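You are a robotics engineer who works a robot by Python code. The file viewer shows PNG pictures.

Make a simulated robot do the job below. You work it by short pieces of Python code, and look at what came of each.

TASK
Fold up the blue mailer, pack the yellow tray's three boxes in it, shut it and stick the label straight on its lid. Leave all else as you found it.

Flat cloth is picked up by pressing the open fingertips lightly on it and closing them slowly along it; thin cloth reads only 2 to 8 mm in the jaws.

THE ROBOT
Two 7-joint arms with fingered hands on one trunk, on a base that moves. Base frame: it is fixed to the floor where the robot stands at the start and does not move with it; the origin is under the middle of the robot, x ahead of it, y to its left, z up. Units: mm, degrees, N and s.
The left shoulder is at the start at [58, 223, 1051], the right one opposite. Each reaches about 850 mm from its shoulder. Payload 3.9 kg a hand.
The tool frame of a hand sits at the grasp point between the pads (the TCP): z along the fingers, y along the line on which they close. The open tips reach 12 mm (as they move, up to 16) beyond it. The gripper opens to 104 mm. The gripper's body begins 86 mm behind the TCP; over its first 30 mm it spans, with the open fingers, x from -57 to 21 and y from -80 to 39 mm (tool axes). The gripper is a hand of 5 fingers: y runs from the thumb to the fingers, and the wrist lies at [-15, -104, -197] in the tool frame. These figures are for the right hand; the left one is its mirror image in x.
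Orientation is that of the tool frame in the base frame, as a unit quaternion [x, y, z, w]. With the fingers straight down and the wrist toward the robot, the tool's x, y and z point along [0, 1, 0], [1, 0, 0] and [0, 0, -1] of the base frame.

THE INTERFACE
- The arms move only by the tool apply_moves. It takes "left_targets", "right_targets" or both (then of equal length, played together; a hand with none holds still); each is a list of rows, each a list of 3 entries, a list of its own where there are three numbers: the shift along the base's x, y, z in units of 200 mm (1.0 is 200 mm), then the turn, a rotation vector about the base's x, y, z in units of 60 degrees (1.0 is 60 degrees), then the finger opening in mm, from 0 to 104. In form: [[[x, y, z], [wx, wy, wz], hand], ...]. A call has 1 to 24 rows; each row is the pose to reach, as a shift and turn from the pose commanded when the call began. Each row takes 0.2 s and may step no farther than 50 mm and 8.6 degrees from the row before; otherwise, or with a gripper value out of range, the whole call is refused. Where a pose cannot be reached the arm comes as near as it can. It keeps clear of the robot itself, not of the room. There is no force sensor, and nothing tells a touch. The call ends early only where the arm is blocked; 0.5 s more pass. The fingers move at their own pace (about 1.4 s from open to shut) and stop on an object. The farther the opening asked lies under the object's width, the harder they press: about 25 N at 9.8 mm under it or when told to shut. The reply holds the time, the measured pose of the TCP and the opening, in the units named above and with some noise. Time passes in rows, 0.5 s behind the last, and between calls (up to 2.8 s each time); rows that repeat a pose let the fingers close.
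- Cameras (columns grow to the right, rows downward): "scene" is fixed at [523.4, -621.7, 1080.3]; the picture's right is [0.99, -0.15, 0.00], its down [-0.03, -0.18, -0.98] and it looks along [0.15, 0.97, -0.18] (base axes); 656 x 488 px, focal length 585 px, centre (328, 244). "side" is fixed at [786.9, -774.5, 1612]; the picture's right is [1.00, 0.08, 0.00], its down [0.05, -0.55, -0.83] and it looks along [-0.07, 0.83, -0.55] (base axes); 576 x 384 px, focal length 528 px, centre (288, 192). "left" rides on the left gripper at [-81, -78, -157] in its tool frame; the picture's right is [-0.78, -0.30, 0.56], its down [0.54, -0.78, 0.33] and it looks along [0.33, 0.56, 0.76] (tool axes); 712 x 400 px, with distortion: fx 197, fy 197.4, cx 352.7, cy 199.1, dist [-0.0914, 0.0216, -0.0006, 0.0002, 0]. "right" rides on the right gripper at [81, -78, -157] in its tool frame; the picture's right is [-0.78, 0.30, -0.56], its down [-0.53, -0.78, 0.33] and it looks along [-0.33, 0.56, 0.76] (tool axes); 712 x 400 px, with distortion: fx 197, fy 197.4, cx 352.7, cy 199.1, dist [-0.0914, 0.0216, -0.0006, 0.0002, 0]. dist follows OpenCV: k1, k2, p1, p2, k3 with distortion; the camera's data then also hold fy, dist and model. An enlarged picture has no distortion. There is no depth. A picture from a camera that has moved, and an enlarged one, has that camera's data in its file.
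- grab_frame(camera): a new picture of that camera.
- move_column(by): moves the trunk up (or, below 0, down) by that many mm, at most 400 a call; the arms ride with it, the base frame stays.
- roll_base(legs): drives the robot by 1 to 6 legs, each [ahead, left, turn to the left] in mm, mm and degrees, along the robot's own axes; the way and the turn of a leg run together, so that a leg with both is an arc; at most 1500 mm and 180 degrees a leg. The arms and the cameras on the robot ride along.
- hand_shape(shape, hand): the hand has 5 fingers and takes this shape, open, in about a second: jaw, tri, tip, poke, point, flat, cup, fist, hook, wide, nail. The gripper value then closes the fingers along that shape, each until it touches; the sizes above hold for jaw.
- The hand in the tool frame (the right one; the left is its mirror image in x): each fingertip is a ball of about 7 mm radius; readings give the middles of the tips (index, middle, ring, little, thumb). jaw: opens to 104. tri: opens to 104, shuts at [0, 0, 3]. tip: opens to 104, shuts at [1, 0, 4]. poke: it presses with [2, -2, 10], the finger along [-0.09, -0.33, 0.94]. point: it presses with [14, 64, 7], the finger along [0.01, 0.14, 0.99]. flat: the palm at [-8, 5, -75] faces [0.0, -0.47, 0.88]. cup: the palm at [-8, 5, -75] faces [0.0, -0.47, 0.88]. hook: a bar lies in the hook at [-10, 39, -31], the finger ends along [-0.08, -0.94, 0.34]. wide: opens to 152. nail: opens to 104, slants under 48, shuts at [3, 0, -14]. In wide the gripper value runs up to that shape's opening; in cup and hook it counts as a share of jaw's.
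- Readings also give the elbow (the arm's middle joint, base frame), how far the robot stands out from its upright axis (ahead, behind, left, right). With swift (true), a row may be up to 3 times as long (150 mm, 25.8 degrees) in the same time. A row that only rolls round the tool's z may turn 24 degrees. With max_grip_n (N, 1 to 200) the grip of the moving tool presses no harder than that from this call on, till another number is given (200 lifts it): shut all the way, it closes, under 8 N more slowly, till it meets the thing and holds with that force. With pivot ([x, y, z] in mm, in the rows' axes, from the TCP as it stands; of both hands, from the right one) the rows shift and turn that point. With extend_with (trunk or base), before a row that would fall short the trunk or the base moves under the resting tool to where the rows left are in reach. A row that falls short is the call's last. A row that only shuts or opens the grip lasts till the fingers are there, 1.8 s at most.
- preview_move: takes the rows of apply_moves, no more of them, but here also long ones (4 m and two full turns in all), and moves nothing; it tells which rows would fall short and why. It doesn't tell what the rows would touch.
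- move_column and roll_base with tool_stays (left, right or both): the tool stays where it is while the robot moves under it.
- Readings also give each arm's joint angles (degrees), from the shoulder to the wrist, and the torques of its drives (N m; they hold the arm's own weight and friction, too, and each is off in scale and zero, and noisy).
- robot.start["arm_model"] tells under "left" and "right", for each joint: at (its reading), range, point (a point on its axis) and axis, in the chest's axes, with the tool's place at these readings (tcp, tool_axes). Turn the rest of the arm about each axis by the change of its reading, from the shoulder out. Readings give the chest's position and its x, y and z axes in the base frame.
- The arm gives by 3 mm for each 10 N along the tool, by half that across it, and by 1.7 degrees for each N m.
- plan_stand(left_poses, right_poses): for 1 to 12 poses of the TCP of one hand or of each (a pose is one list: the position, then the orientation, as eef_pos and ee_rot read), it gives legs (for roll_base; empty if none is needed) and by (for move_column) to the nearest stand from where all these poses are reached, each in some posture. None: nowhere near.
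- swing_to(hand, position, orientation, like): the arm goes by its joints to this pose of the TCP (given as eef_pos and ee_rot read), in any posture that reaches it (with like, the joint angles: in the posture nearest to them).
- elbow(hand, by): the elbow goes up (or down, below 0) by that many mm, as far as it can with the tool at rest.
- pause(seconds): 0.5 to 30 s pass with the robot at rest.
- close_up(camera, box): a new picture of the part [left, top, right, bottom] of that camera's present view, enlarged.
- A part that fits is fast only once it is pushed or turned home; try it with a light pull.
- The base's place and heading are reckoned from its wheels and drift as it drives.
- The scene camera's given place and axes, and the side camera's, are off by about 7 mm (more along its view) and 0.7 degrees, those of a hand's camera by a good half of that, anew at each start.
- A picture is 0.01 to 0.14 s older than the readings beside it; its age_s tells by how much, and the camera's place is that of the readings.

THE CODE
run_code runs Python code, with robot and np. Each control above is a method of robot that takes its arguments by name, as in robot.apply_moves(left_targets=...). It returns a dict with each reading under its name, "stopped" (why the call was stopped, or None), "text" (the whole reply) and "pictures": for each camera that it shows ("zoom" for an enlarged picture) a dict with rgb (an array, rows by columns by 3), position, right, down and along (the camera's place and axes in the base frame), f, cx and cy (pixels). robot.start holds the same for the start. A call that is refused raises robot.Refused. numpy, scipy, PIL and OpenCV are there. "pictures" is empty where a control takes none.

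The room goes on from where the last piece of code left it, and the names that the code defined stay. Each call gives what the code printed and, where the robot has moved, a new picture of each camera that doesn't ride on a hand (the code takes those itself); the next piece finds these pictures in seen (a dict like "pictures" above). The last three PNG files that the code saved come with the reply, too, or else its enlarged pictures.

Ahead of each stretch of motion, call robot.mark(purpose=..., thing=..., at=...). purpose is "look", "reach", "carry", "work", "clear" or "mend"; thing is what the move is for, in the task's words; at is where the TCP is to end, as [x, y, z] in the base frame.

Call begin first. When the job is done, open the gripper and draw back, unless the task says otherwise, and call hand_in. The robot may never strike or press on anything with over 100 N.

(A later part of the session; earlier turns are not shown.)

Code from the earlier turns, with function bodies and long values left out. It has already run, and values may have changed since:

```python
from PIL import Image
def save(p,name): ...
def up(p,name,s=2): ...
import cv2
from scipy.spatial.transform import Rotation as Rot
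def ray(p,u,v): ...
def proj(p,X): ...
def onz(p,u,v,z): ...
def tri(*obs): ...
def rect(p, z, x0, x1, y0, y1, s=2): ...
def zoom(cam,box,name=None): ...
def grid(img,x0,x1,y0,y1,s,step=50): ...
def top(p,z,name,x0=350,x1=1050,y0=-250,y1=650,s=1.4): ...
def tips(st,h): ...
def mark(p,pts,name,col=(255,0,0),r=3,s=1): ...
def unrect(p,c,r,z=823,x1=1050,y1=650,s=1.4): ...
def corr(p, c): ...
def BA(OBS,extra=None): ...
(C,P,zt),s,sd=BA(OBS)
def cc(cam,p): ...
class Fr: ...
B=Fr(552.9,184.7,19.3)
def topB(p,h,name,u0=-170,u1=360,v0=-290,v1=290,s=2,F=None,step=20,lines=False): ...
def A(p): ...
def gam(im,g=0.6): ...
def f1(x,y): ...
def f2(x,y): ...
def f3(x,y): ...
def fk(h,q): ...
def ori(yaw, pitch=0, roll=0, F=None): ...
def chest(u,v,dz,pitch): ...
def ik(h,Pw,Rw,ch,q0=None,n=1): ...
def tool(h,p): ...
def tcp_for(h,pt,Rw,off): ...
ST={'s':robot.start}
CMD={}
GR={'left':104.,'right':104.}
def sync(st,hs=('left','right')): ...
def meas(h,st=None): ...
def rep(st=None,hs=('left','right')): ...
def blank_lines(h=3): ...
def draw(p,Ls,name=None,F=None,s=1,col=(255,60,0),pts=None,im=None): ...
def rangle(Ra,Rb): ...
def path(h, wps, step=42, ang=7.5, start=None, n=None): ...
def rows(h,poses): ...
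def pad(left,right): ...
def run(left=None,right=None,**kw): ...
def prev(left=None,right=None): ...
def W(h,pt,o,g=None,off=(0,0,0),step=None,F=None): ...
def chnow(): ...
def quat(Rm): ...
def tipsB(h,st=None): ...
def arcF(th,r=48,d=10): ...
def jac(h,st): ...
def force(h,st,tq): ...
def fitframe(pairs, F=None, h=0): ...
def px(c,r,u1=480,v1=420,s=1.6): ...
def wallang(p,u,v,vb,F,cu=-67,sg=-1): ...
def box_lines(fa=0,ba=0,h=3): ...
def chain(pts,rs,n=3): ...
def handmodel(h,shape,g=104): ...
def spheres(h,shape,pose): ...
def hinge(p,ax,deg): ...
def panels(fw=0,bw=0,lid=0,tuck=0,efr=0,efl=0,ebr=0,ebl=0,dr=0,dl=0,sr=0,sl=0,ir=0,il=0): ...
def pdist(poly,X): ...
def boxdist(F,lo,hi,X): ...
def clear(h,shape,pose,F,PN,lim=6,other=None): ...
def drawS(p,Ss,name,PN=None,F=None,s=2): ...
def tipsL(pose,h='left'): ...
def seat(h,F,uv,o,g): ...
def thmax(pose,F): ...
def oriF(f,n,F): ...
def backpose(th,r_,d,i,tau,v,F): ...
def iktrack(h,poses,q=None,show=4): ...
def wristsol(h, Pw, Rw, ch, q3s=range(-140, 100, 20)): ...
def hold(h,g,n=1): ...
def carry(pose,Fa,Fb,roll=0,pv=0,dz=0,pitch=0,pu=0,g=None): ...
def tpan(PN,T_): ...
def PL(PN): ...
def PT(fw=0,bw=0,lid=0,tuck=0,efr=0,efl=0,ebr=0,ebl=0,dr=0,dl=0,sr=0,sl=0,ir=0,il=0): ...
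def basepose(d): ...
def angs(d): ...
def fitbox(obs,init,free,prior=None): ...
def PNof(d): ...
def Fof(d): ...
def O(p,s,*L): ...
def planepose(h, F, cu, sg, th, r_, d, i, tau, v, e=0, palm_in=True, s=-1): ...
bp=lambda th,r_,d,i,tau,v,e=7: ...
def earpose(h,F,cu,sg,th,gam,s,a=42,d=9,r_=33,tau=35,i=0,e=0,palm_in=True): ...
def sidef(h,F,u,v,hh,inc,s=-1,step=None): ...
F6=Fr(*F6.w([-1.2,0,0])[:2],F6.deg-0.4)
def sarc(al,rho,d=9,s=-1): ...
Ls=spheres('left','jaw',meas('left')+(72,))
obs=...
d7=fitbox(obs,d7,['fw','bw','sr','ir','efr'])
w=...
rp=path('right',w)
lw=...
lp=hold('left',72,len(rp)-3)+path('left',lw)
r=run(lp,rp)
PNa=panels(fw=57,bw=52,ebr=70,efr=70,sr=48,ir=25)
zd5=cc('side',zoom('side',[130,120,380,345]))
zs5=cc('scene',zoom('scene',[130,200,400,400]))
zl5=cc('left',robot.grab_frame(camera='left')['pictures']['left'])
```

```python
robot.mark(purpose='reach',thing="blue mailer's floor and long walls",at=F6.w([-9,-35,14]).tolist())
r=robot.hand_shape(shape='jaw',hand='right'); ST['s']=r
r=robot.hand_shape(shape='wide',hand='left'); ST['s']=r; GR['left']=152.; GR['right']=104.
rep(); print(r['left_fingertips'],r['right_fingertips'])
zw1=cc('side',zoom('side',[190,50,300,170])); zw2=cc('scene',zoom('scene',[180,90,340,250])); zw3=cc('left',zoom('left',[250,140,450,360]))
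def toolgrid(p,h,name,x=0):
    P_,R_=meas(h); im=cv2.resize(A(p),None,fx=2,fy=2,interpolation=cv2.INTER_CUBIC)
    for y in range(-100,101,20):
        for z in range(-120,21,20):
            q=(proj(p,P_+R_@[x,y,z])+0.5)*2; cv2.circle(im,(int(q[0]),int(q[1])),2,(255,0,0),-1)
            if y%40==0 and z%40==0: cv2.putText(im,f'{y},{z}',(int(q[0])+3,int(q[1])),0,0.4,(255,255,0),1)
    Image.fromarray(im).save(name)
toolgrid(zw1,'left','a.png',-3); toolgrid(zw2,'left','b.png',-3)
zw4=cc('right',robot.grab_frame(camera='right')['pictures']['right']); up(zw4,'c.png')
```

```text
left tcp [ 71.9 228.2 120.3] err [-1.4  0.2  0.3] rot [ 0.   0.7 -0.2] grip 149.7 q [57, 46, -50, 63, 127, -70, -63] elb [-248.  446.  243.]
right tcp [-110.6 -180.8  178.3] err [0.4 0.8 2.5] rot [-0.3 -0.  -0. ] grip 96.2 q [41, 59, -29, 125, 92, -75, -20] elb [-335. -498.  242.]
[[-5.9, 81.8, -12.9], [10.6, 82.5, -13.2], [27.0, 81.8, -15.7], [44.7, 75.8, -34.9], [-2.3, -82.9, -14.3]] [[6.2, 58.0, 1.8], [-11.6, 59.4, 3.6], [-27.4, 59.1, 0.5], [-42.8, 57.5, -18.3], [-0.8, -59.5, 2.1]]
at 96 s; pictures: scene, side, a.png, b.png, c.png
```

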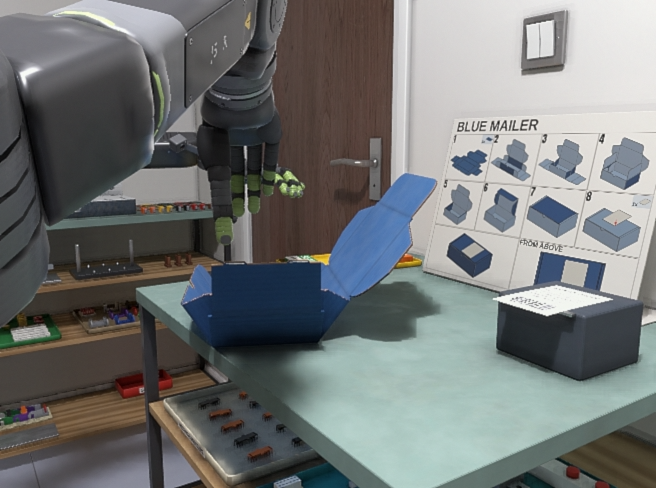

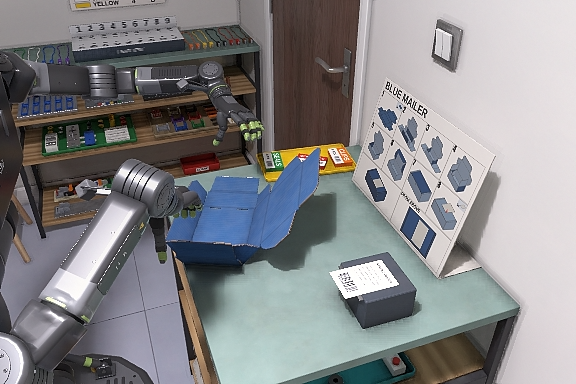

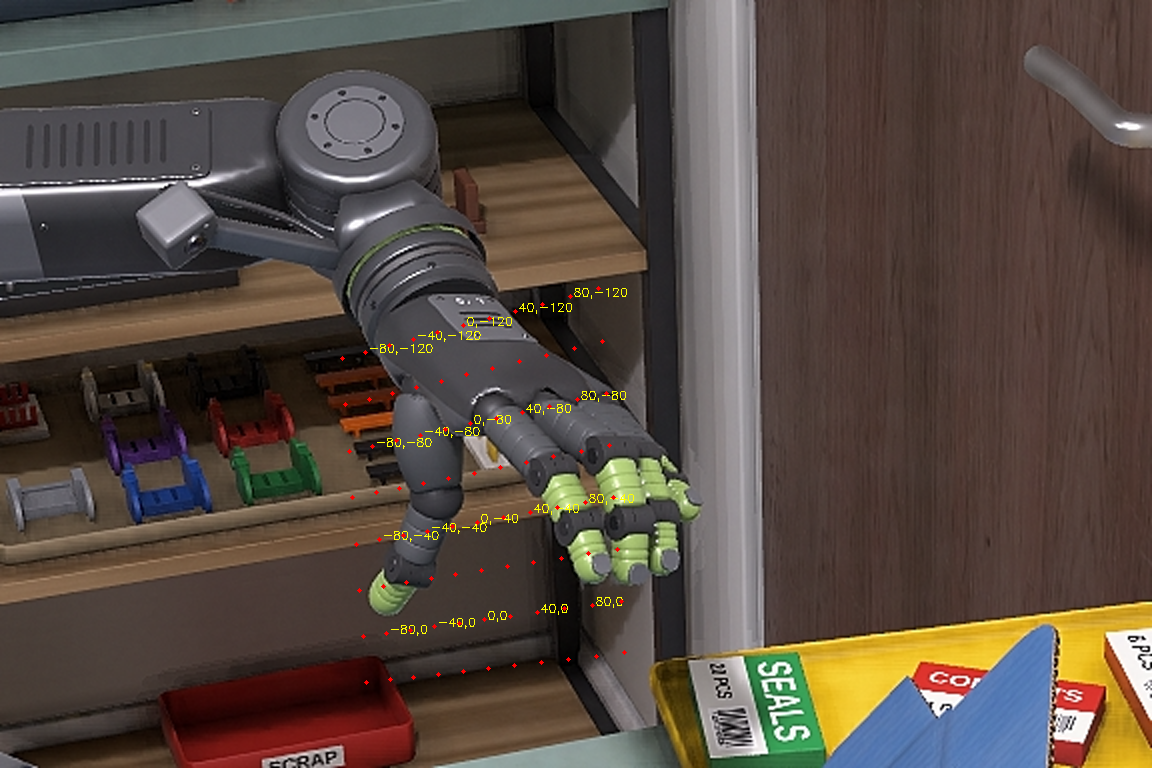

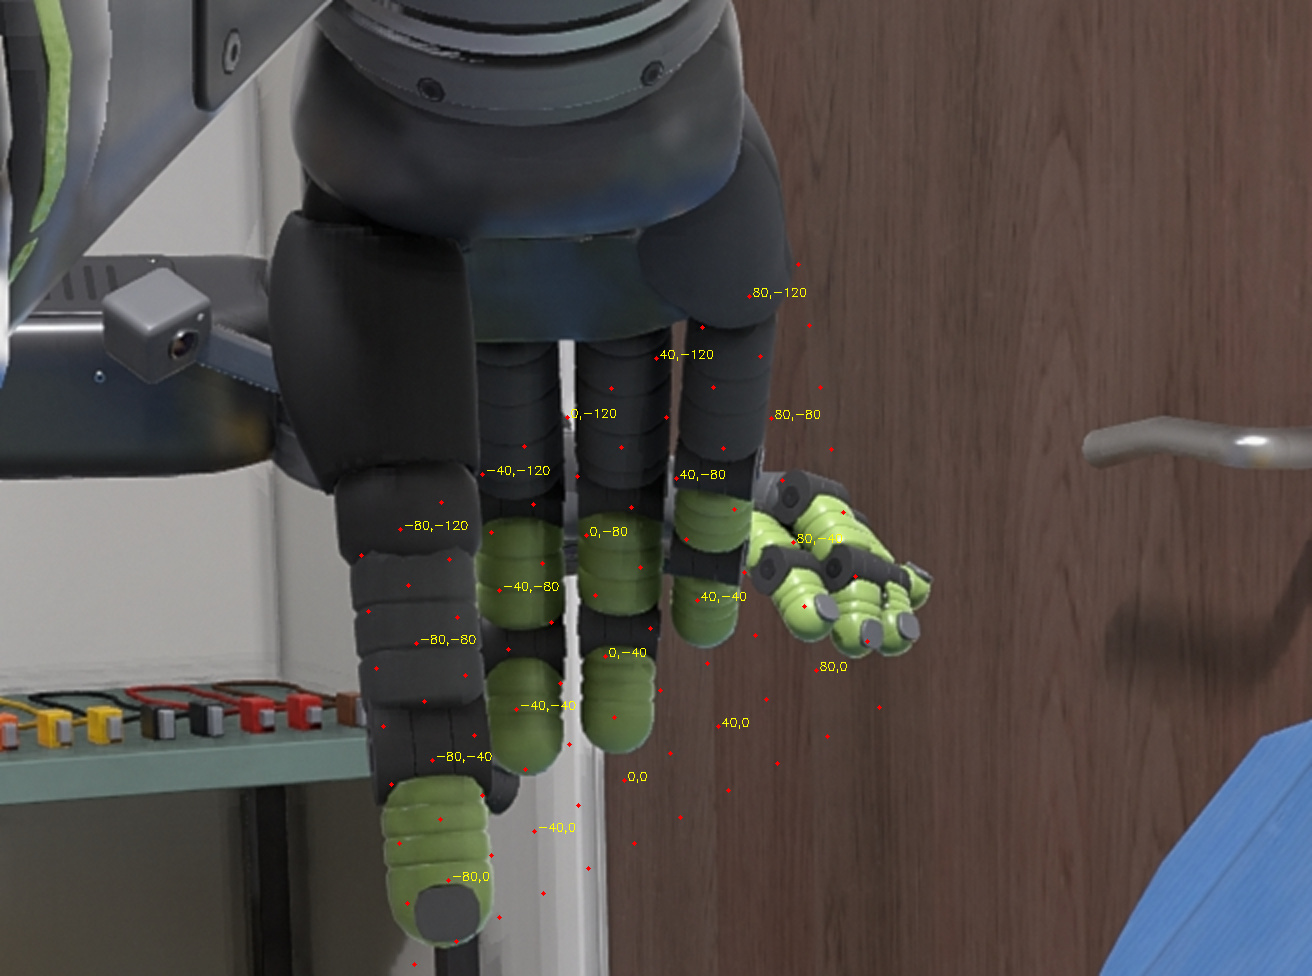

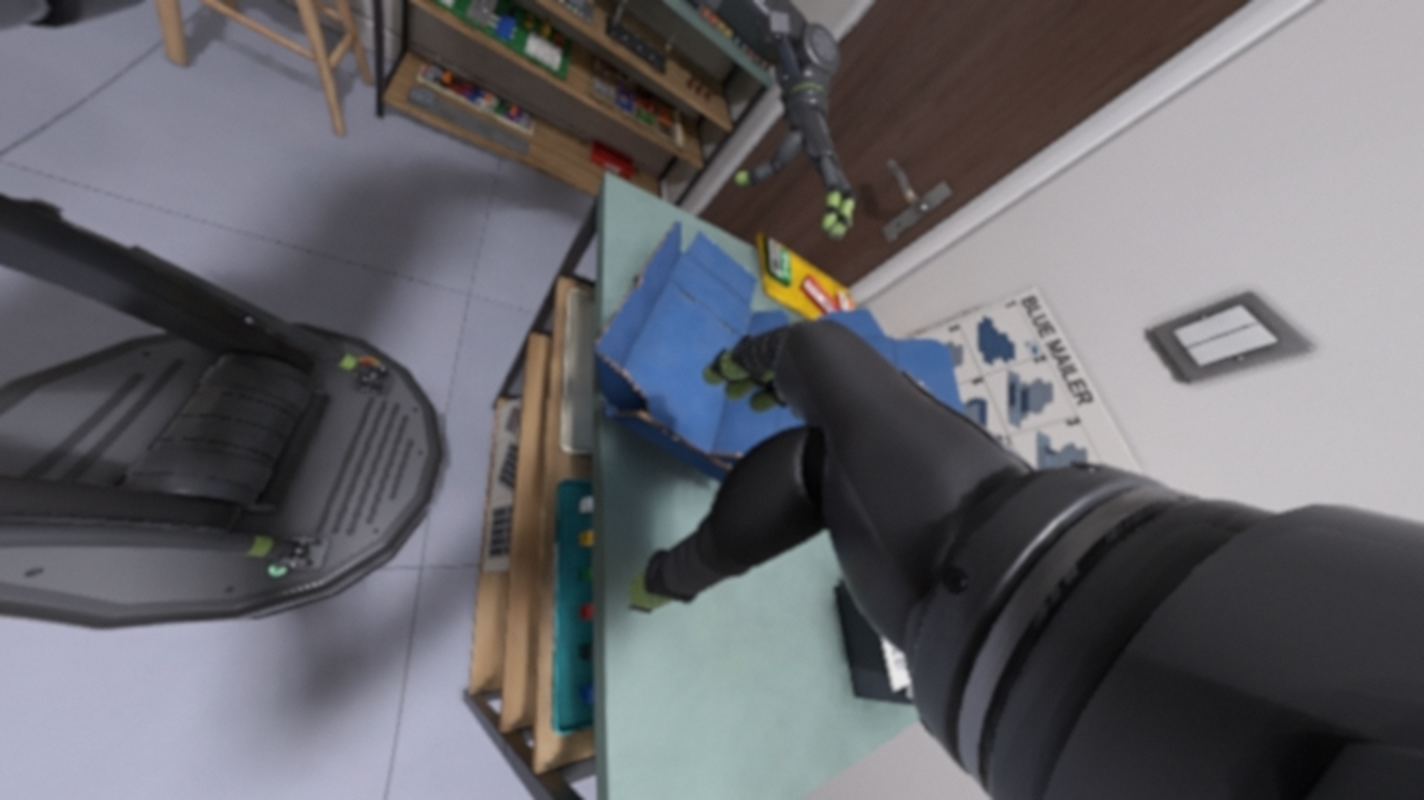

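```python
_hm=handmodel
def handmodel(h,shape,g=104):
    if shape=='flat' or g<=104: return _hm(h,'flat' if shape=='flat' else 'jaw',g)
    S=_hm('right','jaw',104); t=(g-104)/48.; t2=t**1.4
    def lerp(a,b): a=np.array(a,float); b=np.array(b,float); return np.array([a[0]+(b[0]-a[0])*t,a[1]+(b[1]-a[1])*t,a[2]+(b[2]-a[2])*t2])
    mcp=dict(index=(9,27,-83),middle=(-11,30,-88),ring=(-29,24,-84),little=(-45,13,-83))
    for k,x,dz in(('index',6,0),('middle',-11,0),('ring',-28,-3)):
        S[k]=np.array(chain([mcp[k],lerp((x,62,-42+dz),(x,68,-56+dz)),lerp((x,65,-14+dz),(x,79,-31+dz)),lerp((x,59,3+dz),(x,82.5,-13+dz))],[11,9.5,8.5,7.5],4))
    S['little']=np.array(chain([mcp['little'],lerp((-44,38,-50),(-44,48,-62)),lerp((-43,48,-32),(-44,63,-48)),lerp((-43,57,-19),(-44,76,-35))],[10,8.5,8,7],3))
    S['thumb']=np.array(chain([(4,-32,-100),lerp((1,-43,-54),(2,-51,-60)),lerp((0,-54,-20),(2,-70,-33)),lerp((0,-59,2),(2,-83,-14))],[17,12,10,8],4))
    if h=='left':
        for k in S: S[k]=S[k].copy(); S[k][:,0]*=-1
    return S
def oriH(F,yaw=0,tilt=25,roll=0,s=1):
    # handshake from side s: z points to the box, y along +u; yaw>0 turns z toward +u; roll>0 lowers the thumb
    z=np.array([0,-s,0.]); y=np.array([1.,0,0]); M=np.array([np.cross(y,z),y,z]).T
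    return F.R@Rot.from_euler('z',s*yaw,degrees=True).as_matrix()@Rot.from_euler('y',-roll,degrees=True).as_matrix()@Rot.from_euler('x',s*tilt,degrees=True).as_matrix()@M
THW=(2,-83,-14); IXW=(6,82,-13)
def earpt(cu,sg,th,gam,s,a=42,d=9.5,r_=38):
    t,g=np.radians([th,gam]); er=np.array([sg*np.cos(t),0,np.sin(t)]); no=np.array([sg*np.sin(t),0,-np.cos(t)])
    return np.array([cu,s*(105.5+a*np.cos(g)+d*np.sin(g)),1.5])+er*r_-no*(a*np.sin(g)-d*np.cos(g))
def wallpt(cu,sg,th,v,r_,d=9):
    t=np.radians(th); return np.array([cu+sg*(r_*np.cos(t)+d*np.sin(t)),v,1.5+r_*np.sin(t)-d*np.cos(t)])
Rh=W('right',(-9,-35,14),(15,0,0),66,F=F6); Rs=spheres('right','jaw',Rh)
print(clear('right','jaw',Rh,F6,panels(fw=90,bw=90,efr=85,ebr=85,sr=48,ir=25),lim=10))
def chk(ps,**a):
    q,e,el=ik('left',ps[0],ps[1],chnow(),np.array(ST['s']['left_joint angles'])); q2,e2,_=ik('left',ps[0],ps[1],chest(-482,0,34,7.7),q)
    print(a,clear('left','wide',ps,F6,panels(sr=48,ir=25,efr=70,ebr=70,**a),lim=3,other=Rs),q.round(0),round(e,1),'| low',q2.round(0),round(e2,1))
for th,g in[(57,-12),(60,30),(62,60),(62,90),(62,130)]:
    chk(W('left',earpt(-67,-1,th,g,1),oriH(F6,42,25),152,THW,F=F6),fw=th,bw=52,efl=max(g,0))
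for th,yw,v in[(47,-18,92),(70,-18,92),(90,-18,92),(90,-8,93),(90,0,94)]:
    ps=W('left',wallpt(67,1,th,v,47),oriH(F6,yw,25,7),152,IXW,F=F6); chk(ps,fw=60,bw=max(th,52),efl=62); print('    thumb',F6.l(ps[0]+ps[1]@tool('left',THW)))
```

```text
['index-floor:0', 'index-table:3', 'middle-floor:0', 'middle-table:3', 'ring-floor:3', 'ring-back:8', 'ring-table:6', 'thumb-floor:1', 'thumb-front:5', 'thumb-table:4']
{'fw': 57, 'bw': 52, 'efl': 0} ['ring-table:-8', 'little-table:-8'] [ 41.  62. -78.  96. 114.  14.  27.] 0.0 | low [  81.   73. -107.  115.  142.   19.   10.] 0.0
{'fw': 60, 'bw': 52, 'efl': 30} ['little-table:1', 'thumb-efl:-0'] [ 53.  60. -88.  94. 120.  15.  26.] 0.0 | low [  93.   69. -116.  113.  146.   19.   11.] 0.0
{'fw': 62, 'bw': 52, 'efl': 60} ['thumb-efl:0'] [ 60.  58. -95.  94. 127.  17.  23.] 0.0 | low [  98.   65. -121.  112.  150.   22.   11.] 0.0
{'fw': 62, 'bw': 52, 'efl': 90} ['thumb-efl:0'] [  64.   56. -100.   96.  134.   21.   18.] 0.0 | low [ 100.   62. -122.  113.  154.   25.    9.] 0.0
{'fw': 62, 'bw': 52, 'efl': 130} ['thumb-efl:0'] [  65.   54. -102.   99.  140.   25.   12.] 0.0 | low [  98.   60. -121.  117.  158.   31.    5.] 0.0
{'fw': 60, 'bw': 52, 'efl': 62} ['index-back:0', 'index-ebl:-11', 'middle-ebl:-11', 'ring-ebl:-3', 'ring-table:-7', 'little-outl:1', 'little-inl:-5', 'little-table:-8', 'thumb-outl:-5', 'thumb-table:-2', 'palm-inl:-2', 'palm-table:1'] [ 59.  12. -28.   9. 107. -88. -46.] 2.0 | low [ 51.  26. -27.  59. 111. -80. -15.] 0.0
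    thumb [-48.9 145.    6.4]
{'fw': 60, 'bw': 70, 'efl': 62} ['index-back:-2', 'index-ebl:-11', 'middle-ebl:-9', 'ring-ebl:-11', 'little-ebl:-4', 'little-table:-1'] [ 49.  18. -24.  32. 106. -86. -35.] 0.0 | low [ 49.  29. -26.  66. 112. -80. -11.] 0.0
    thumb [-63.  145.   19.3]
{'fw': 60, 'bw': 90, 'efl': 62} ['index-back:0', 'index-ebl:-8', 'middle-ebl:-9', 'ring-ebl:-8', 'little-ebl:-10'] [ 44.  21. -25.  42. 108. -84. -30.] 0.0 | low [ 46.  31. -25.  71. 112. -79.  -9.] 0.0
    thumb [-78.6 145.   25.2]
{'fw': 60, 'bw': 90, 'efl': 62} ['index-back:-2', 'index-ebl:-10', 'middle-back:2', 'middle-ebl:-10', 'ring-ebl:-7', 'little-ebl:-8'] [ 32.  23. -18.  61. 104. -72. -19.] 0.0 | low [ 37.  31. -18.  84. 104. -69.   0.] 0.0
    thumb [-85.4 118.3  25.2]
{'fw': 60, 'bw': 90, 'efl': 62} ['index-back:-4', 'index-ebl:-9', 'middle-back:0', 'middle-ebl:-10', 'ring-ebl:-10', 'little-ebl:-8', 'thumb-front:-9', 'thumb-efl:-10'] [ 27.  28. -24.  72. 108. -57. -14.] 0.0 | low [ 31.  31. -16.  93.  97. -61.   8.] 0.0
    thumb [-87.4  96.6  25.2]
at 96 s; pictures: none, as the robot has not moved
```

```python
ps=cc('scene',robot.grab_frame(camera='scene')['pictures']['scene'])
pd_=cc('side',robot.grab_frame(camera='side')['pictures']['side'])
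PN=panels(fw=57,bw=52,efr=70,ebr=70,sr=48,ir=25)
draw(ps,PL(PN),'a.png',s=2,F=F6)
draw(pd_,PL(PN),'b.png',s=2,F=F6)
pl=robot.grab_frame(camera='left')['pictures']['left']; pr=robot.grab_frame(camera='right')['pictures']['right']
Image.fromarray(np.vstack([A(pl),A(pr)])).save('c.png')
print(robot.start['arm_model']['left']['range'])
print(ST['s'].keys())
```

```text
[[-66.0, 170.0], [-23.0, 147.0], [-147.0, 147.0], [2.0, 144.0], [-164.0, 164.0], [-115.0, 115.0], [-172.0, 172.0]]
dict_keys(['stopped', 'text', 'time_s', 'left_eef_pos', 'left_ee_rot', 'left_grip_width', 'left_shape', 'left_fingertips', 'left_joint angles', 'left_joint torques', 'left_elbow', 'right_eef_pos', 'right_ee_rot', 'right_grip_width', 'right_shape', 'right_fingertips', 'right_joint angles', 'right_joint torques', 'right_elbow', 'trunk travel left (down, up)', 'robot x, y, heading', 'stands out', 'chest position', 'chest axes', 'pictures'])
at 99 s; pictures: a.png, b.png, c.png
```

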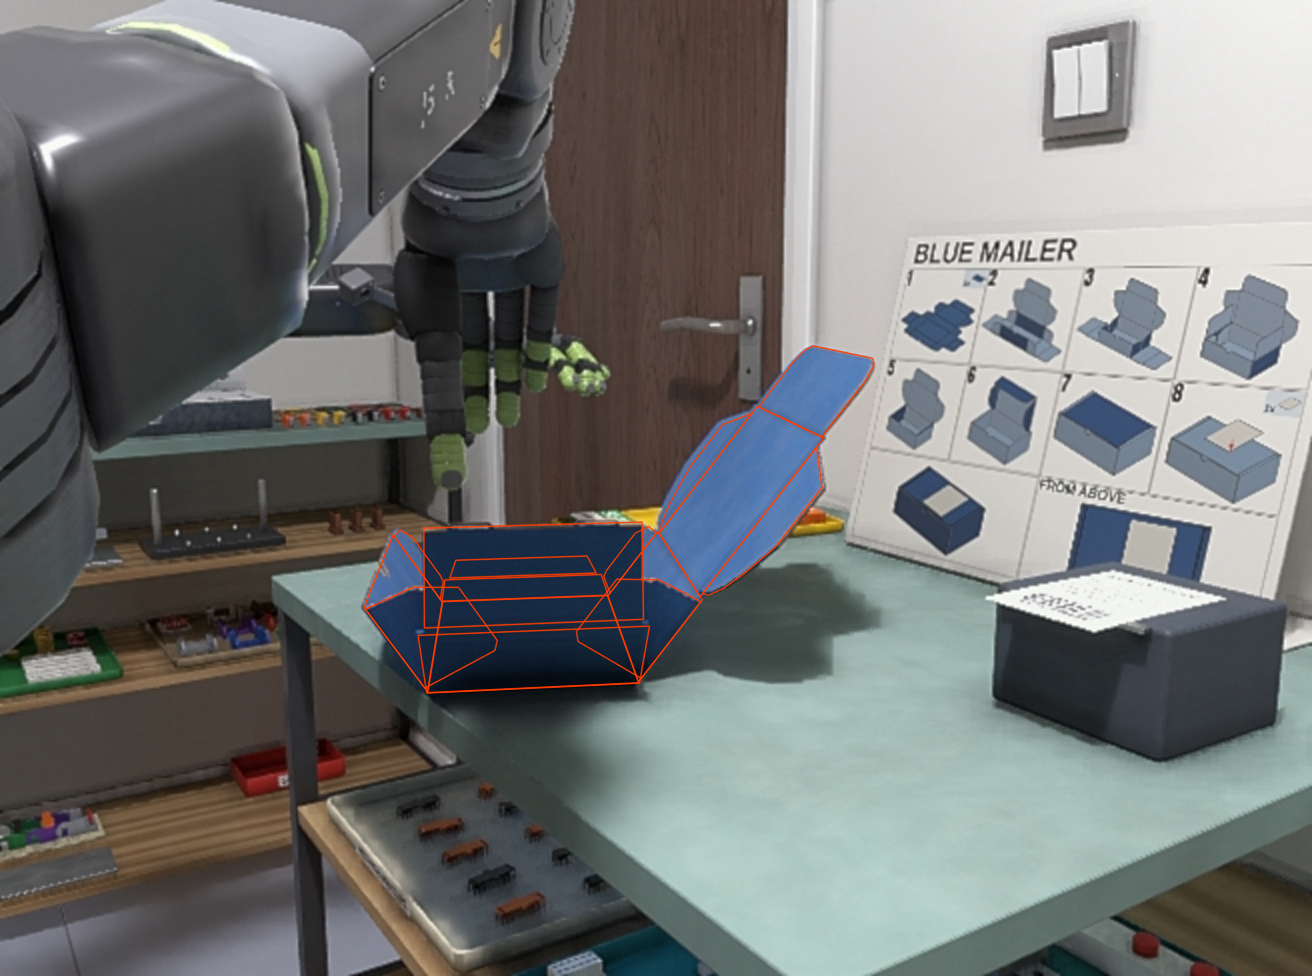

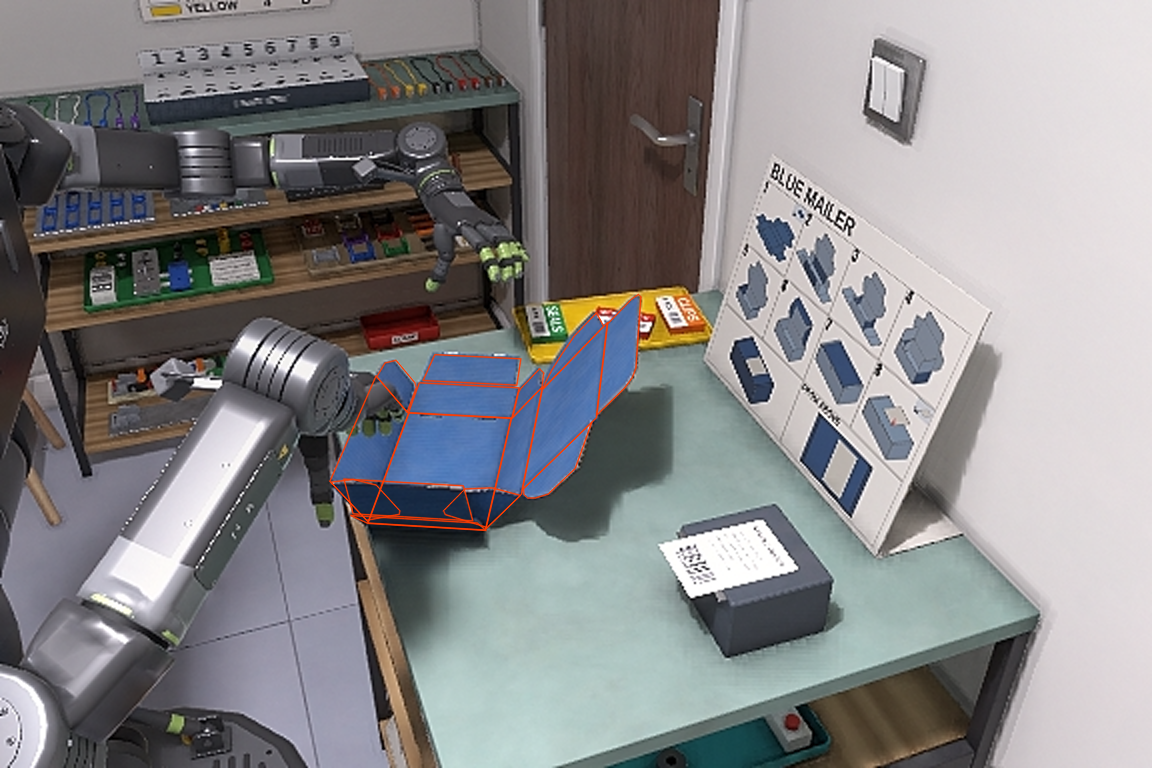

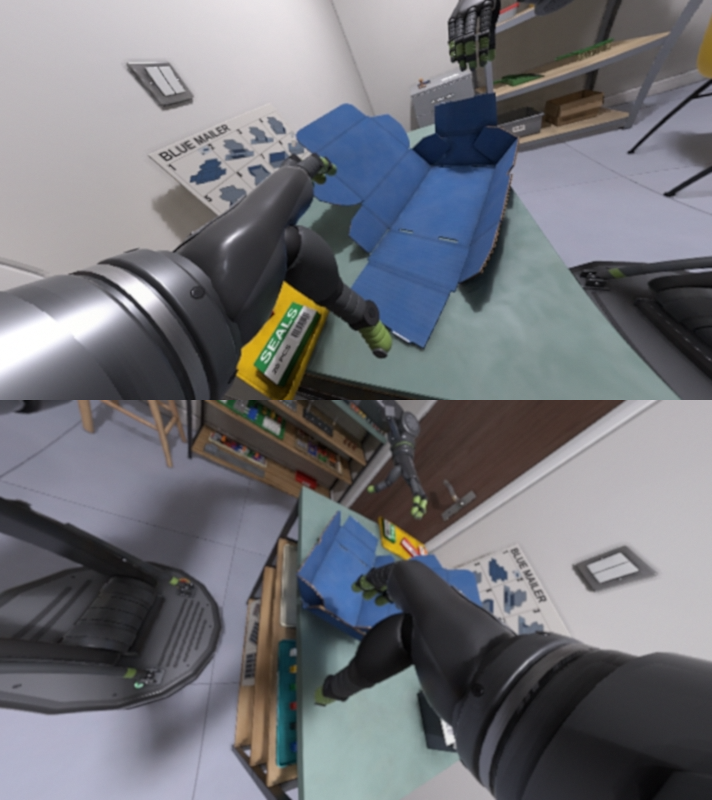

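```python
def drawhand(p,S,name=None,im=None,col=(255,0,255)):
    im=A(p).copy() if im is None else im
    for k,X in S.items():
        for x in X:
            q=proj(p,x[:3]); rr=x[3]*p['f']/((x[:3]-p['position'])@p['along'])
            if np.all(np.abs(q)<6000) and rr>0: cv2.circle(im,(int(q[0]),int(q[1])),int(rr),col,1,cv2.LINE_AA)
    if name: Image.fromarray(im).save(name)
    return im
z1=cc('side',zoom('side',[195,70,285,150]))
pm=meas('left'); S=spheres('left','wide',(pm[0],pm[1],152))
im=gam(A(z1),0.6) if False else A(z1)
Image.fromarray(np.hstack([A(z1),drawhand(z1,{k:S[k] for k in ('index','thumb')})])).save('a.png')
print(ST['s']['left_fingertips'],ST['s']['left_grip_width'])
print({k:len(v) for k,v in S.items()})
z2=zoom('left',[180,120,440,390],'b.png')
print(B.l(ST['s']['chest position']),ST['s']['chest axes'],ST['s']['trunk travel left (down, up)'])
```

```text
[[-5.9, 81.8, -12.9], [10.6, 82.5, -13.2], [27.0, 81.8, -15.7], [44.7, 75.8, -34.9], [-2.3, -82.9, -14.3]] 149.7
{'index': 13, 'middle': 13, 'ring': 13, 'little': 10, 'thumb': 13, 'palm': 11, 'wrist': 3, 'cam': 2}
[-493.9   -0.6  369.4] [[0.9456, 0.324, -0.0299], [-0.3242, 0.946, -0.0001], [0.0282, 0.0098, 0.9996]] [-304.0, 87.0]
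at 102 s; pictures: a.png, b.png
```

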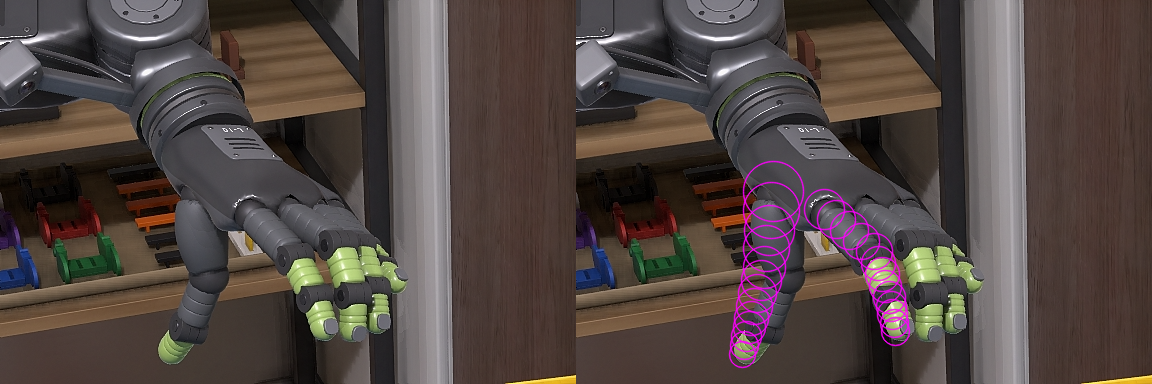

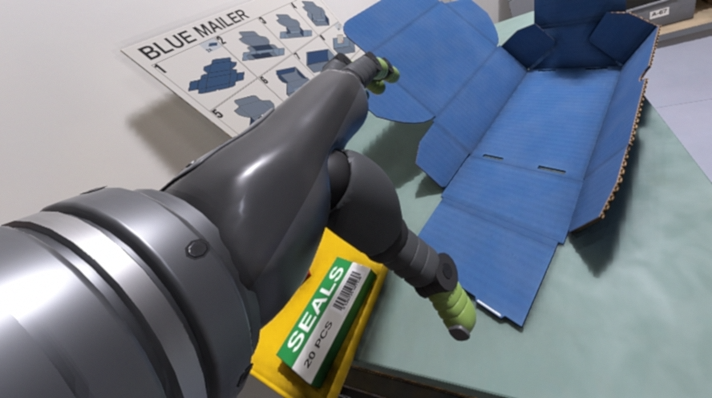

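```python
print(C)
def ontool(p,u,v,x0,h='left'):
    P,Rm=meas(h); d=ray(p,u,v); d=d[1] if isinstance(d,tuple) else d
    o=Rm.T@(p['position']-P); d=Rm.T@d; return o+d*(x0-o[0])/d[0]
for nm,uv in dict(tip=(173,349),ip=(187,326),mcp=(207,272),base=(200,205)).items(): print('side thumb',nm,ontool(z1,*uv,-2).round(0))
for nm,uv in dict(mcp=(240,207),pip=(294,257),dip=(315,298),tip=(324,325)).items(): print('side index',nm,ontool(z1,*uv,-6).round(0))
for nm,uv in dict(tip=(460,325),ip=(441,279),mcp=(398,243),base=(355,185)).items(): print('left thumb',nm,ontool(z2,*uv,-2).round(0))
T=tips(ST['s'],'left'); print(proj(z1,T),proj(z2,T))
```

```text
{'scene': array([ 0. , -0. , -0. ,  3. ,  1.6,  8.9]), 'side': array([-0. ,  0. , -0. , -1.2, -3.6, -4.4]), 'left': array([ 0. , -0. , -0. , -5.2, -0.7,  1.1]), 'right': array([ 0. ,  0. ,  0. ,  2.8,  2.4, -4.9])}
side thumb tip [ -2. -75. -16.]
side thumb ip [ -2. -58. -28.]
side thumb mcp [ -2. -32. -56.]
side thumb base [ -2. -34. -93.]
side index mcp [ -6.  14. -86.]
side index pip [ -6.  63. -54.]
side index dip [ -6.  80. -31.]
side index tip [ -6.  87. -16.]
left thumb tip [ -2. -90. -23.]
left thumb ip [ -2. -71. -27.]
left thumb mcp [ -2. -53. -53.]
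left thumb base [ -2. -28. -74.]
[[319.2 332.1]
 [346.2 330.7]
 [370.9 325.4]
 [389.2 289.6]
 [165.9 353.5]] [[391.5  71.1]
 [377.   81.7]
 [361.7  91.9]
 [331.2 100. ]
 [462.6 302.4]]
at 102 s; pictures: none, as the robot has not moved
```

```python
z3=cc('right',zoom('right',[290,130,470,320]))
pm=meas('right'); S=spheres('right','jaw',(pm[0],pm[1],104))
im=gam(A(z3),0.6)
Image.fromarray(drawhand(z3,{k:S[k] for k in ('thumb',)},im=im.copy())).save('a.png')
z2c=cc('left',zoom('left',[300,180,480,370]))
pm=meas('left'); S=spheres('left','wide',(pm[0],pm[1],152))
Image.fromarray(drawhand(z2c,{k:S[k] for k in ('thumb',)},im=gam(A(z2c),0.6))).save('b.png')
print(proj(z3,tips(ST['s'],'right'))[4],proj(z2c,tips(ST['s'],'left'))[4])
```

```text
[241.4 337.2] [353.4 316.4]
at 104 s; pictures: a.png, b.png
```

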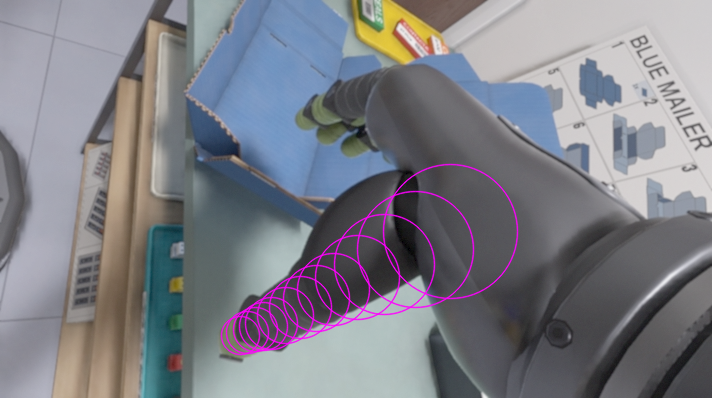

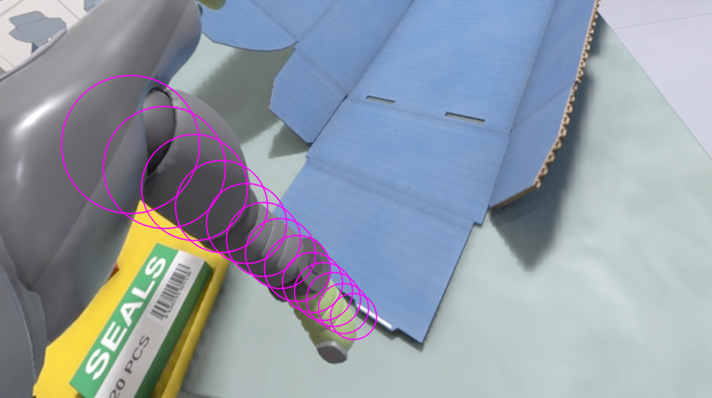

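```python
for p,h,x0,tp,D in((z3,'right',0,(-60,2),dict(tip=(234,338),ip=(263,324),mcp=(315,290),base=(400,225))),(z2c,'left',-2,(-83,-14),dict(tip=(330,335),ip=(300,268),mcp=(237,213),base=(165,140)))):
    P,Rm=meas(h); T=tips(ST['s'],h)[4]; d=proj(p,T)-np.array(D['tip'])
    for k,uv in D.items(): print(h,k,ontool(p,*(np.array(uv)+d),x0,h).round(0))
```

```text
right tip [  0. -60.   0.]
right ip [  0. -54. -19.]
right mcp [  0. -42. -46.]
right base [  0. -24. -81.]
left tip [ -2. -83. -14.]
left ip [ -2. -61. -19.]
left mcp [ -2. -42. -49.]
left base [ -2. -20. -76.]
at 104 s; pictures: none, as the robot has not moved
```

```python
_hm2=handmodel
def handmodel(h,shape,g=104):
    S=_hm2(h,shape,g)
    if shape!='flat':
        K={18:[(-24,-83),(-36,-46),(-28,-18),(-17,2)],104:[(-24,-83),(-42,-46),(-54,-19),(-60,2)],128:[(-24,-83),(-43,-46.5),(-58.5,-20.5),(-72,-4)],152:[(-24,-83),(-44,-47),(-63,-23),(-83,-14)]}
        ks=sorted(K); arr=np.array([K[k] for k in ks],float)
        J=np.array([[np.interp(g,ks,arr[:,j,c]) for c in(0,1)] for j in range(4)])
        if g<18: J[3,0]+=(18-g)/2; J[2,0]+=(18-g)/3.3
        x=np.interp(g,[104,152],[0,2]); T_=np.array(chain([(x,*j) for j in J],[16,12.5,9.5,7.5],4),float)
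        if h=='left': T_[:,0]*=-1
        S['thumb']=T_
    return S
def show(h,shape,ps,F,PN,lim=6,other=None,q=None,ch=None):
    q,e,el=ik(h,ps[0],ps[1],ch or chnow(),np.array(ST['s'][h+'_joint angles']) if q is None else q)
    S=spheres(h,shape,ps)
    print('tcp',F.l(ps[0]).round(0),'idx',F.l(S['index'][-1,:3]).round(0),'thb',F.l(S['thumb'][-1,:3]).round(0),'q',q.round(0),round(e,1),'el',el.round(0),clear(h,shape,ps,F,PN,lim,other)); return q
FT3=lambda g:(-11,g/2+7.3,4)   # middle fingertip in jaw
def Rfl(u,v,hh,g,pitch=-5,step=None): return W('right',(u,v,hh),(0,pitch,0),g,FT3(g),F=F6,step=step)
PN0=panels(fw=57,bw=52,efr=70,ebr=70,sr=48,ir=25)
q=None
for hh in(110,80,60,40,25,10): q=show('right','jaw',Rfl(-23,-25,hh,104),F6,PN0,q=q)
for g in(80,70,60,55,50):
    for th in(87,): q=show('right','jaw',Rfl(-23,-25,7,g),F6,panels(fw=th,bw=90,efr=88,ebr=88,sr=48,ir=25),q=q)
print('left final')
Rs=spheres('right','jaw',Rfl(-23,-25,7,57))
ql=None
for tilt in(25,35,45):
  for yaw in (0,4,8):
    for roll in(-9,):
        ps=W('left',(81,97,50),oriH(F6,yaw,tilt,roll),152,IXW,F=F6); print(tilt,yaw,roll,end=' ')
        ql=show('left','wide',ps,F6,panels(fw=87,bw=87,efr=88,ebr=88,sr=48,ir=25,ebl=50),other=Rs,q=ql)
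```

```text
tcp [-82. -14. 119.] idx [-23.  -8. 111.] thb [-142.  -14.  122.] q [ 101.    4. -107.  107.   67.  -89.  124.] 0.0 el [-132. -234.  418.] []
tcp [-82. -14.  89.] idx [-23.  -8.  81.] thb [-142.  -14.   92.] q [  96.    4. -107.  106.   62.  -90.  124.] 0.0 el [-129. -234.  385.] []
tcp [-82. -14.  69.] idx [-23.  -8.  61.] thb [-142.  -14.   72.] q [  91.    5. -107.  105.   58.  -91.  124.] 0.0 el [-129. -236.  361.] []
tcp [-82. -14.  49.] idx [-23.  -8.  41.] thb [-142.  -14.   52.] q [  87.    5. -107.  104.   54.  -92.  123.] 0.0 el [-130. -237.  336.] []
tcp [-82. -14.  34.] idx [-23.  -8.  26.] thb [-142.  -14.   37.] q [  84.    5. -106.  103.   51.  -93.  122.] 0.0 el [-133. -238.  317.] []
tcp [-82. -14.  19.] idx [-23.  -8.  11.] thb [-142.  -14.   22.] q [  80.    5. -105.  102.   47.  -93.  121.] 0.0 el [-136. -240.  298.] ['index-floor:1', 'index-table:4', 'middle-floor:1', 'middle-table:4', 'ring-floor:4', 'thumb-front:5']
tcp [-70. -14.  15.] idx [-23.  -8.   8.] thb [-118.  -14.   17.] q [  79.    6. -104.  100.   46.  -92.  119.] 0.0 el [-138. -246.  291.] ['index-floor:-3', 'index-table:0', 'middle-floor:-3', 'middle-table:0', 'ring-floor:0', 'ring-table:3']
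tcp [-65. -14.  15.] idx [-23.  -8.   8.] thb [-108.  -14.   16.] q [  79.    7. -104.   99.   46.  -92.  118.] 0.0 el [-139. -248.  290.] ['index-floor:-3', 'index-table:0', 'middle-floor:-3', 'middle-table:0', 'ring-floor:0', 'ring-table:3']
tcp [-60. -14.  14.] idx [-23.  -8.   7.] thb [-98. -14.  16.] q [  78.    7. -103.   99.   45.  -92.  117.] 0.0 el [-139. -250.  288.] ['index-floor:-3', 'index-table:-0', 'middle-floor:-3', 'middle-table:-0', 'ring-floor:-0', 'ring-table:3', 'thumb-front:4']
tcp [-57. -14.  14.] idx [-23.  -8.   7.] thb [-93. -14.  15.] q [  78.    7. -103.   98.   45.  -92.  116.] 0.0 el [-140. -251.  288.] ['index-floor:-3', 'index-table:-0', 'middle-floor:-3', 'middle-table:-0', 'ring-floor:-0', 'ring-table:3', 'thumb-front:2']
tcp [-55. -14.  14.] idx [-23.  -8.   7.] thb [-88. -14.  15.] q [  78.    8. -103.   98.   45.  -92.  116.] 0.0 el [-140. -251.  287.] ['index-floor:-3', 'index-table:-0', 'middle-floor:-3', 'middle-table:-0', 'ring-floor:-0', 'ring-table:3', 'thumb-front:-1']
left final
25 0 -9 tcp [-2. 88. 52.] idx [81. 97. 50.] thb [-82. 100.  73.] q [ 36.  34. -34.  75. 104. -59.   9.] 0.0 el [-283.  393.  148.] ['index-back:1', 'index-ebl:1', 'middle-back:1', 'middle-ebl:1', 'ring-back:3', 'ring-ebl:3', 'little-outl:5', 'thumb-front:-6', 'thumb-efl:-4']
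25 4 -9 tcp [-1. 82. 52.] idx [81. 97. 50.] thb [-82.  88.  73.] q [ 30.  30. -25.  79.  93. -60.  15.] 0.0 el [-301.  375.  123.] ['index-back:0', 'index-ebl:0', 'middle-back:-0', 'middle-ebl:-0', 'ring-back:2', 'ring-ebl:2', 'little-outl:5', 'thumb-front:-6', 'thumb-efl:2']
25 8 -9 tcp [ 0. 76. 52.] idx [81. 97. 50.] thb [-81.  77.  73.] q [ 27.  30. -24.  84.  90. -56.  21.] 0.0 el [-313.  377.  118.] ['index-back:-1', 'index-ebl:-1', 'index-dustl:6', 'middle-back:-1', 'middle-ebl:-1', 'ring-back:1', 'ring-ebl:1', 'little-ebl:6', 'little-outl:5', 'thumb-front:-6']
35 0 -9 tcp [-2. 90. 51.] idx [81. 97. 50.] thb [-82. 100.  73.] q [ 37.  34. -34.  79.  92. -61.  14.] 0.0 el [-279.  394.  152.] ['index-back:1', 'index-ebl:1', 'index-dustl:-0', 'middle-back:2', 'middle-ebl:2', 'thumb-front:-5', 'thumb-efl:-3']
35 4 -9 tcp [-1. 84. 51.] idx [81. 97. 50.] thb [-82.  89.  73.] q [ 35.  35. -34.  83.  88. -57.  20.] 0.0 el [-289.  398.  148.] ['index-back:-0', 'index-ebl:-0', 'index-dustl:-0', 'middle-back:1', 'middle-ebl:1', 'thumb-front:-5', 'thumb-efl:2']
35 8 -9 tcp [-0. 78. 51.] idx [81. 97. 50.] thb [-81.  77.  73.] q [ 33.  36. -34.  87.  84. -53.  27.] 0.0 el [-297.  402.  146.] ['index-back:-1', 'index-ebl:-1', 'index-dustl:-0', 'middle-back:-0', 'middle-ebl:-0', 'ring-back:5', 'ring-ebl:5', 'thumb-front:-5']
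45 0 -9 tcp [-2. 92. 50.] idx [81. 97. 50.] thb [-82. 101.  74.] q [ 43.  38. -44.  84.  87. -58.  19.] 0.0 el [-266.  412.  180.] ['index-back:1', 'index-ebl:1', 'index-dustl:-8', 'middle-back:2', 'middle-ebl:2', 'thumb-front:-3', 'thumb-efl:-2']
45 4 -9 tcp [-2. 86. 50.] idx [81. 97. 50.] thb [-82.  89.  74.] q [ 42.  39. -45.  87.  83. -54.  26.] 0.0 el [-272.  417.  179.] ['index-back:-0', 'index-lid:6', 'index-ebl:-0', 'index-dustl:-8', 'middle-back:1', 'middle-ebl:1', 'thumb-front:-3', 'thumb-efl:4']
45 8 -9 tcp [-1. 81. 50.] idx [81. 97. 50.] thb [-81.  78.  74.] q [ 41.  41. -47.  91.  79. -51.  34.] 0.0 el [-277.  422.  180.] ['index-back:-1', 'index-lid:5', 'index-ebl:-1', 'index-dustl:-7', 'middle-back:1', 'middle-ebl:1', 'thumb-front:-4']
at 104 s; pictures: none, as the robot has not moved
```

```python
def Rfl(u,v,hh,g,pitch=-5,yaw=25,step=None): return W('right',(u,v,hh),(yaw,pitch,0),g,FT3(g),F=F6,step=step)
q=None
for hh in(110,60,25,10): q=show('right','jaw',Rfl(-25,-10,hh,104),F6,PN0,q=q)
for g in(70,62,56,50): q=show('right','jaw',Rfl(-25,-10,7,g),F6,panels(fw=87,bw=90,efr=88,ebr=88,sr=48,ir=25),q=q)
print('now L', F6.l(CMD['left'][0]), (F6.R.T@CMD['left'][1]).T.round(2), F6.l(tips(ST['s'],'left')).round(0))
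Rs=spheres('right','jaw',Rfl(-25,-10,7,57))
def Lx(pt,yaw,tilt,roll,step=None): return W('left',pt,oriH(F6,yaw,tilt,roll),152,IXW,F=F6,step=step)
def earmin(h,shape,ps,F,name,base,g0=0):
    X=np.vstack(list(spheres(h,shape,ps).values())); Q=F.l(X[:,:3])
    for g in range(int(g0),180,2):
        d=pdist(panels(**{**base,name:g})[name],Q)-X[:,3]-1.5
        if d.min()>0: return g
    return 999
base=dict(fw=87,bw=52,efr=88,ebr=70,sr=48,ir=25)
ql=None; g0=0
for gm,yaw,tilt,roll in((-25,-5,33,-30),(-12,-5,33,-30),(0,-5,33,-30),(20,-3,33,-30),(45,0,33,-30),(70,0,33,-30),(95,0,33,-30),(115,0,33,-30)):
    ps=Lx(earpt(67,1,52,gm,1,a=44,d=9.5,r_=50),yaw,tilt,roll); g0=earmin('left','wide',ps,F6,'ebl',base,g0); print(gm,g0,end=' ')
    ql=show('left','wide',ps,F6,panels(**base,ebl=g0),other=Rs,q=ql)
for th,v,d,roll in((52,125,20,-30),(52,97,17,-30),(52,97,13,-30),(65,97,12,-24),(78,97,11.5,-18),(87,97,11,-14)):
    ps=Lx(wallpt(67,1,th,v,50,d),4,30,roll); b={**base,'bw':th}; g0=earmin('left','wide',ps,F6,'ebl',b,30); print(th,g0,end=' ')
    ql=show('left','wide',ps,F6,panels(**b,ebl=g0),other=Rs,q=ql)
```

```text
tcp [-83. -25. 119.] idx [-32.   5. 111.] thb [-137.  -50.  122.] q [  95.   14. -102.  115.   56.  -83.  100.] 0.0 el [-135. -291.  385.] []
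tcp [-83. -25.  69.] idx [-32.   5.  61.] thb [-137.  -50.   72.] q [  85.   15. -101.  113.   47.  -84.   98.] 0.0 el [-138. -292.  326.] []
tcp [-83. -25.  34.] idx [-32.   5.  26.] thb [-137.  -50.   37.] q [ 76.  15. -99. 110.  39. -85.  95.] 0.0 el [-148. -295.  281.] []
tcp [-83. -25.  19.] idx [-32.   5.  11.] thb [-137.  -50.   22.] q [ 73.  15. -98. 109.  36. -85.  93.] 0.0 el [-155. -296.  261.] ['index-floor:1', 'index-table:4', 'middle-floor:1', 'middle-table:4', 'ring-floor:4', 'thumb-front:3']
tcp [-68. -18.  15.] idx [-32.   5.   8.] thb [-107.  -36.   16.] q [ 71.  15. -96. 106.  36. -84.  90.] 0.0 el [-157. -295.  253.] ['index-floor:-3', 'index-table:0', 'middle-floor:-3', 'middle-table:0', 'ring-floor:0', 'ring-table:3']
tcp [-64. -16.  14.] idx [-32.   6.   7.] thb [-99. -33.  16.] q [ 71.  15. -95. 105.  36. -84.  89.] 0.0 el [-157. -294.  252.] ['index-floor:-3', 'index-table:-0', 'middle-floor:-3', 'middle-table:-0', 'ring-floor:-0', 'ring-table:3', 'thumb-front:5']
tcp [-61. -15.  14.] idx [-32.   6.   7.] thb [-94. -30.  15.] q [ 71.  15. -95. 104.  36. -83.  88.] 0.0 el [-158. -294.  252.] ['index-floor:-3', 'index-table:-0', 'middle-floor:-3', 'middle-table:-0', 'ring-floor:-0', 'ring-table:3', 'thumb-front:3']
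tcp [-58. -13.  14.] idx [-32.   6.   7.] thb [-88. -27.  15.] q [ 71.  15. -95. 104.  36. -83.  88.] 0.0 el [-158. -293.  251.] ['index-floor:-3', 'index-table:-0', 'middle-floor:-3', 'middle-table:-0', 'ring-floor:-0', 'ring-table:3', 'thumb-front:0']
now L [ -5. 215. 120.] [[ 0.7  0.6 -0.3]
 [ 0.7 -0.6  0.5]
 [ 0.1 -0.5 -0.8]] [[ 42. 169. 170.]
 [ 55. 179. 166.]
 [ 66. 190. 163.]
 [ 73. 215. 172.]
 [-65. 270.  96.]]
-25 0 tcp [ 42. 140.  55.] idx [120. 141.  24.] thb [-24. 157. 104.] q [ 64.  22. -49.  34. 100. -82.   7.] 0.0 el [-174.  328.  236.] ['middle-table:4', 'ring-table:-7', 'little-table:-6']
-12 0 tcp [ 35. 146.  60.] idx [113. 147.  29.] thb [-31. 162. 110.] q [ 63.  24. -50.  37. 102. -82.   9.] 0.0 el [-179.  340.  235.] ['ring-table:-1', 'little-table:-0']
0 2 tcp [ 28. 149.  66.] idx [106. 149.  35.] thb [-38. 165. 115.] q [ 63.  27. -51.  41. 103. -82.  11.] 0.0 el [-185.  353.  235.] ['index-ebl:0', 'middle-ebl:3', 'ring-table:4', 'little-table:5']
20 20 tcp [ 16. 147.  75.] idx [ 93. 150.  44.] thb [-51. 161. 125.] q [ 60.  32. -51.  52. 104. -79.  17.] 0.0 el [-202.  378.  229.] ['index-ebl:1']
45 44 tcp [  1. 136.  86.] idx [ 79. 143.  56.] thb [-66. 146. 136.] q [ 56.  37. -50.  64. 103. -75.  26.] 0.0 el [-223.  403.  223.] ['index-ebl:0']
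70 70 tcp [ -9. 122.  95.] idx [ 68. 129.  64.] thb [-77. 132. 144.] q [ 55.  39. -51.  71. 103. -73.  30.] 0.0 el [-232.  414.  223.] ['index-ebl:1']
95 96 tcp [-14. 103.  99.] idx [ 63. 111.  68.] thb [-82. 114. 148.] q [ 54.  40. -51.  75. 102. -72.  33.] 0.0 el [-237.  417.  221.] ['index-ebl:1']
115 116 tcp [-14.  88.  98.] idx [64. 96. 68.] thb [-81.  99. 148.] q [ 54.  39. -52.  77. 101. -70.  36.] 0.0 el [-236.  414.  218.] ['index-ebl:1']
52 30 tcp [ 37. 111.  59.] idx [114. 125.  28.] thb [-31. 118. 109.] q [ 53.  29. -45.  58.  98. -71.  27.] 0.0 el [-215.  368.  199.] ['ring-table:-3', 'little-table:-3']
52 36 tcp [35. 83. 61.] idx [112.  97.  30.] thb [-33.  90. 110.] q [ 52.  30. -47.  64.  96. -68.  32.] 0.0 el [-219.  368.  193.] ['index-back:4', 'index-ebl:0', 'middle-ebl:1', 'ring-ebl:0', 'ring-table:-2', 'little-ebl:3', 'little-table:-2']
52 42 tcp [32. 83. 64.] idx [108.  97.  33.] thb [-36.  90. 113.] q [ 52.  30. -47.  65.  96. -68.  33.] 0.0 el [-222.  372.  194.] ['index-back:0', 'index-ebl:0', 'index-dustl:5', 'middle-back:5', 'middle-ebl:3', 'ring-ebl:4', 'ring-table:1', 'little-table:1']
65 999 tcp [20. 83. 64.] idx [99. 97. 42.] thb [-53.  89. 106.] q [ 46.  33. -42.  72.  94. -65.  31.] 0.0 el [-243.  384.  178.] ['index-back:-0', 'index-ebl:-8', 'index-dustl:4', 'middle-back:2', 'middle-ebl:-8', 'ring-ebl:-1']
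78 38 tcp [ 8. 83. 62.] idx [89. 97. 48.] thb [-69.  89.  96.] q [ 40.  34. -37.  78.  93. -62.  27.] 0.0 el [-266.  392.  161.] ['index-back:0', 'index-ebl:0', 'index-dustl:3', 'middle-back:0', 'middle-ebl:0', 'ring-back:4', 'ring-ebl:1', 'little-ebl:2']
87 999 tcp [-1. 83. 59.] idx [81. 97. 51.] thb [-80.  89.  88.] q [ 36.  34. -33.  81.  92. -60.  24.] 0.0 el [-283.  394.  149.] ['index-back:0', 'index-ebl:-8', 'index-dustl:2', 'middle-back:-1', 'middle-ebl:-8', 'ring-back:3', 'ring-ebl:1']
at 104 s; pictures: none, as the robot has not moved
```

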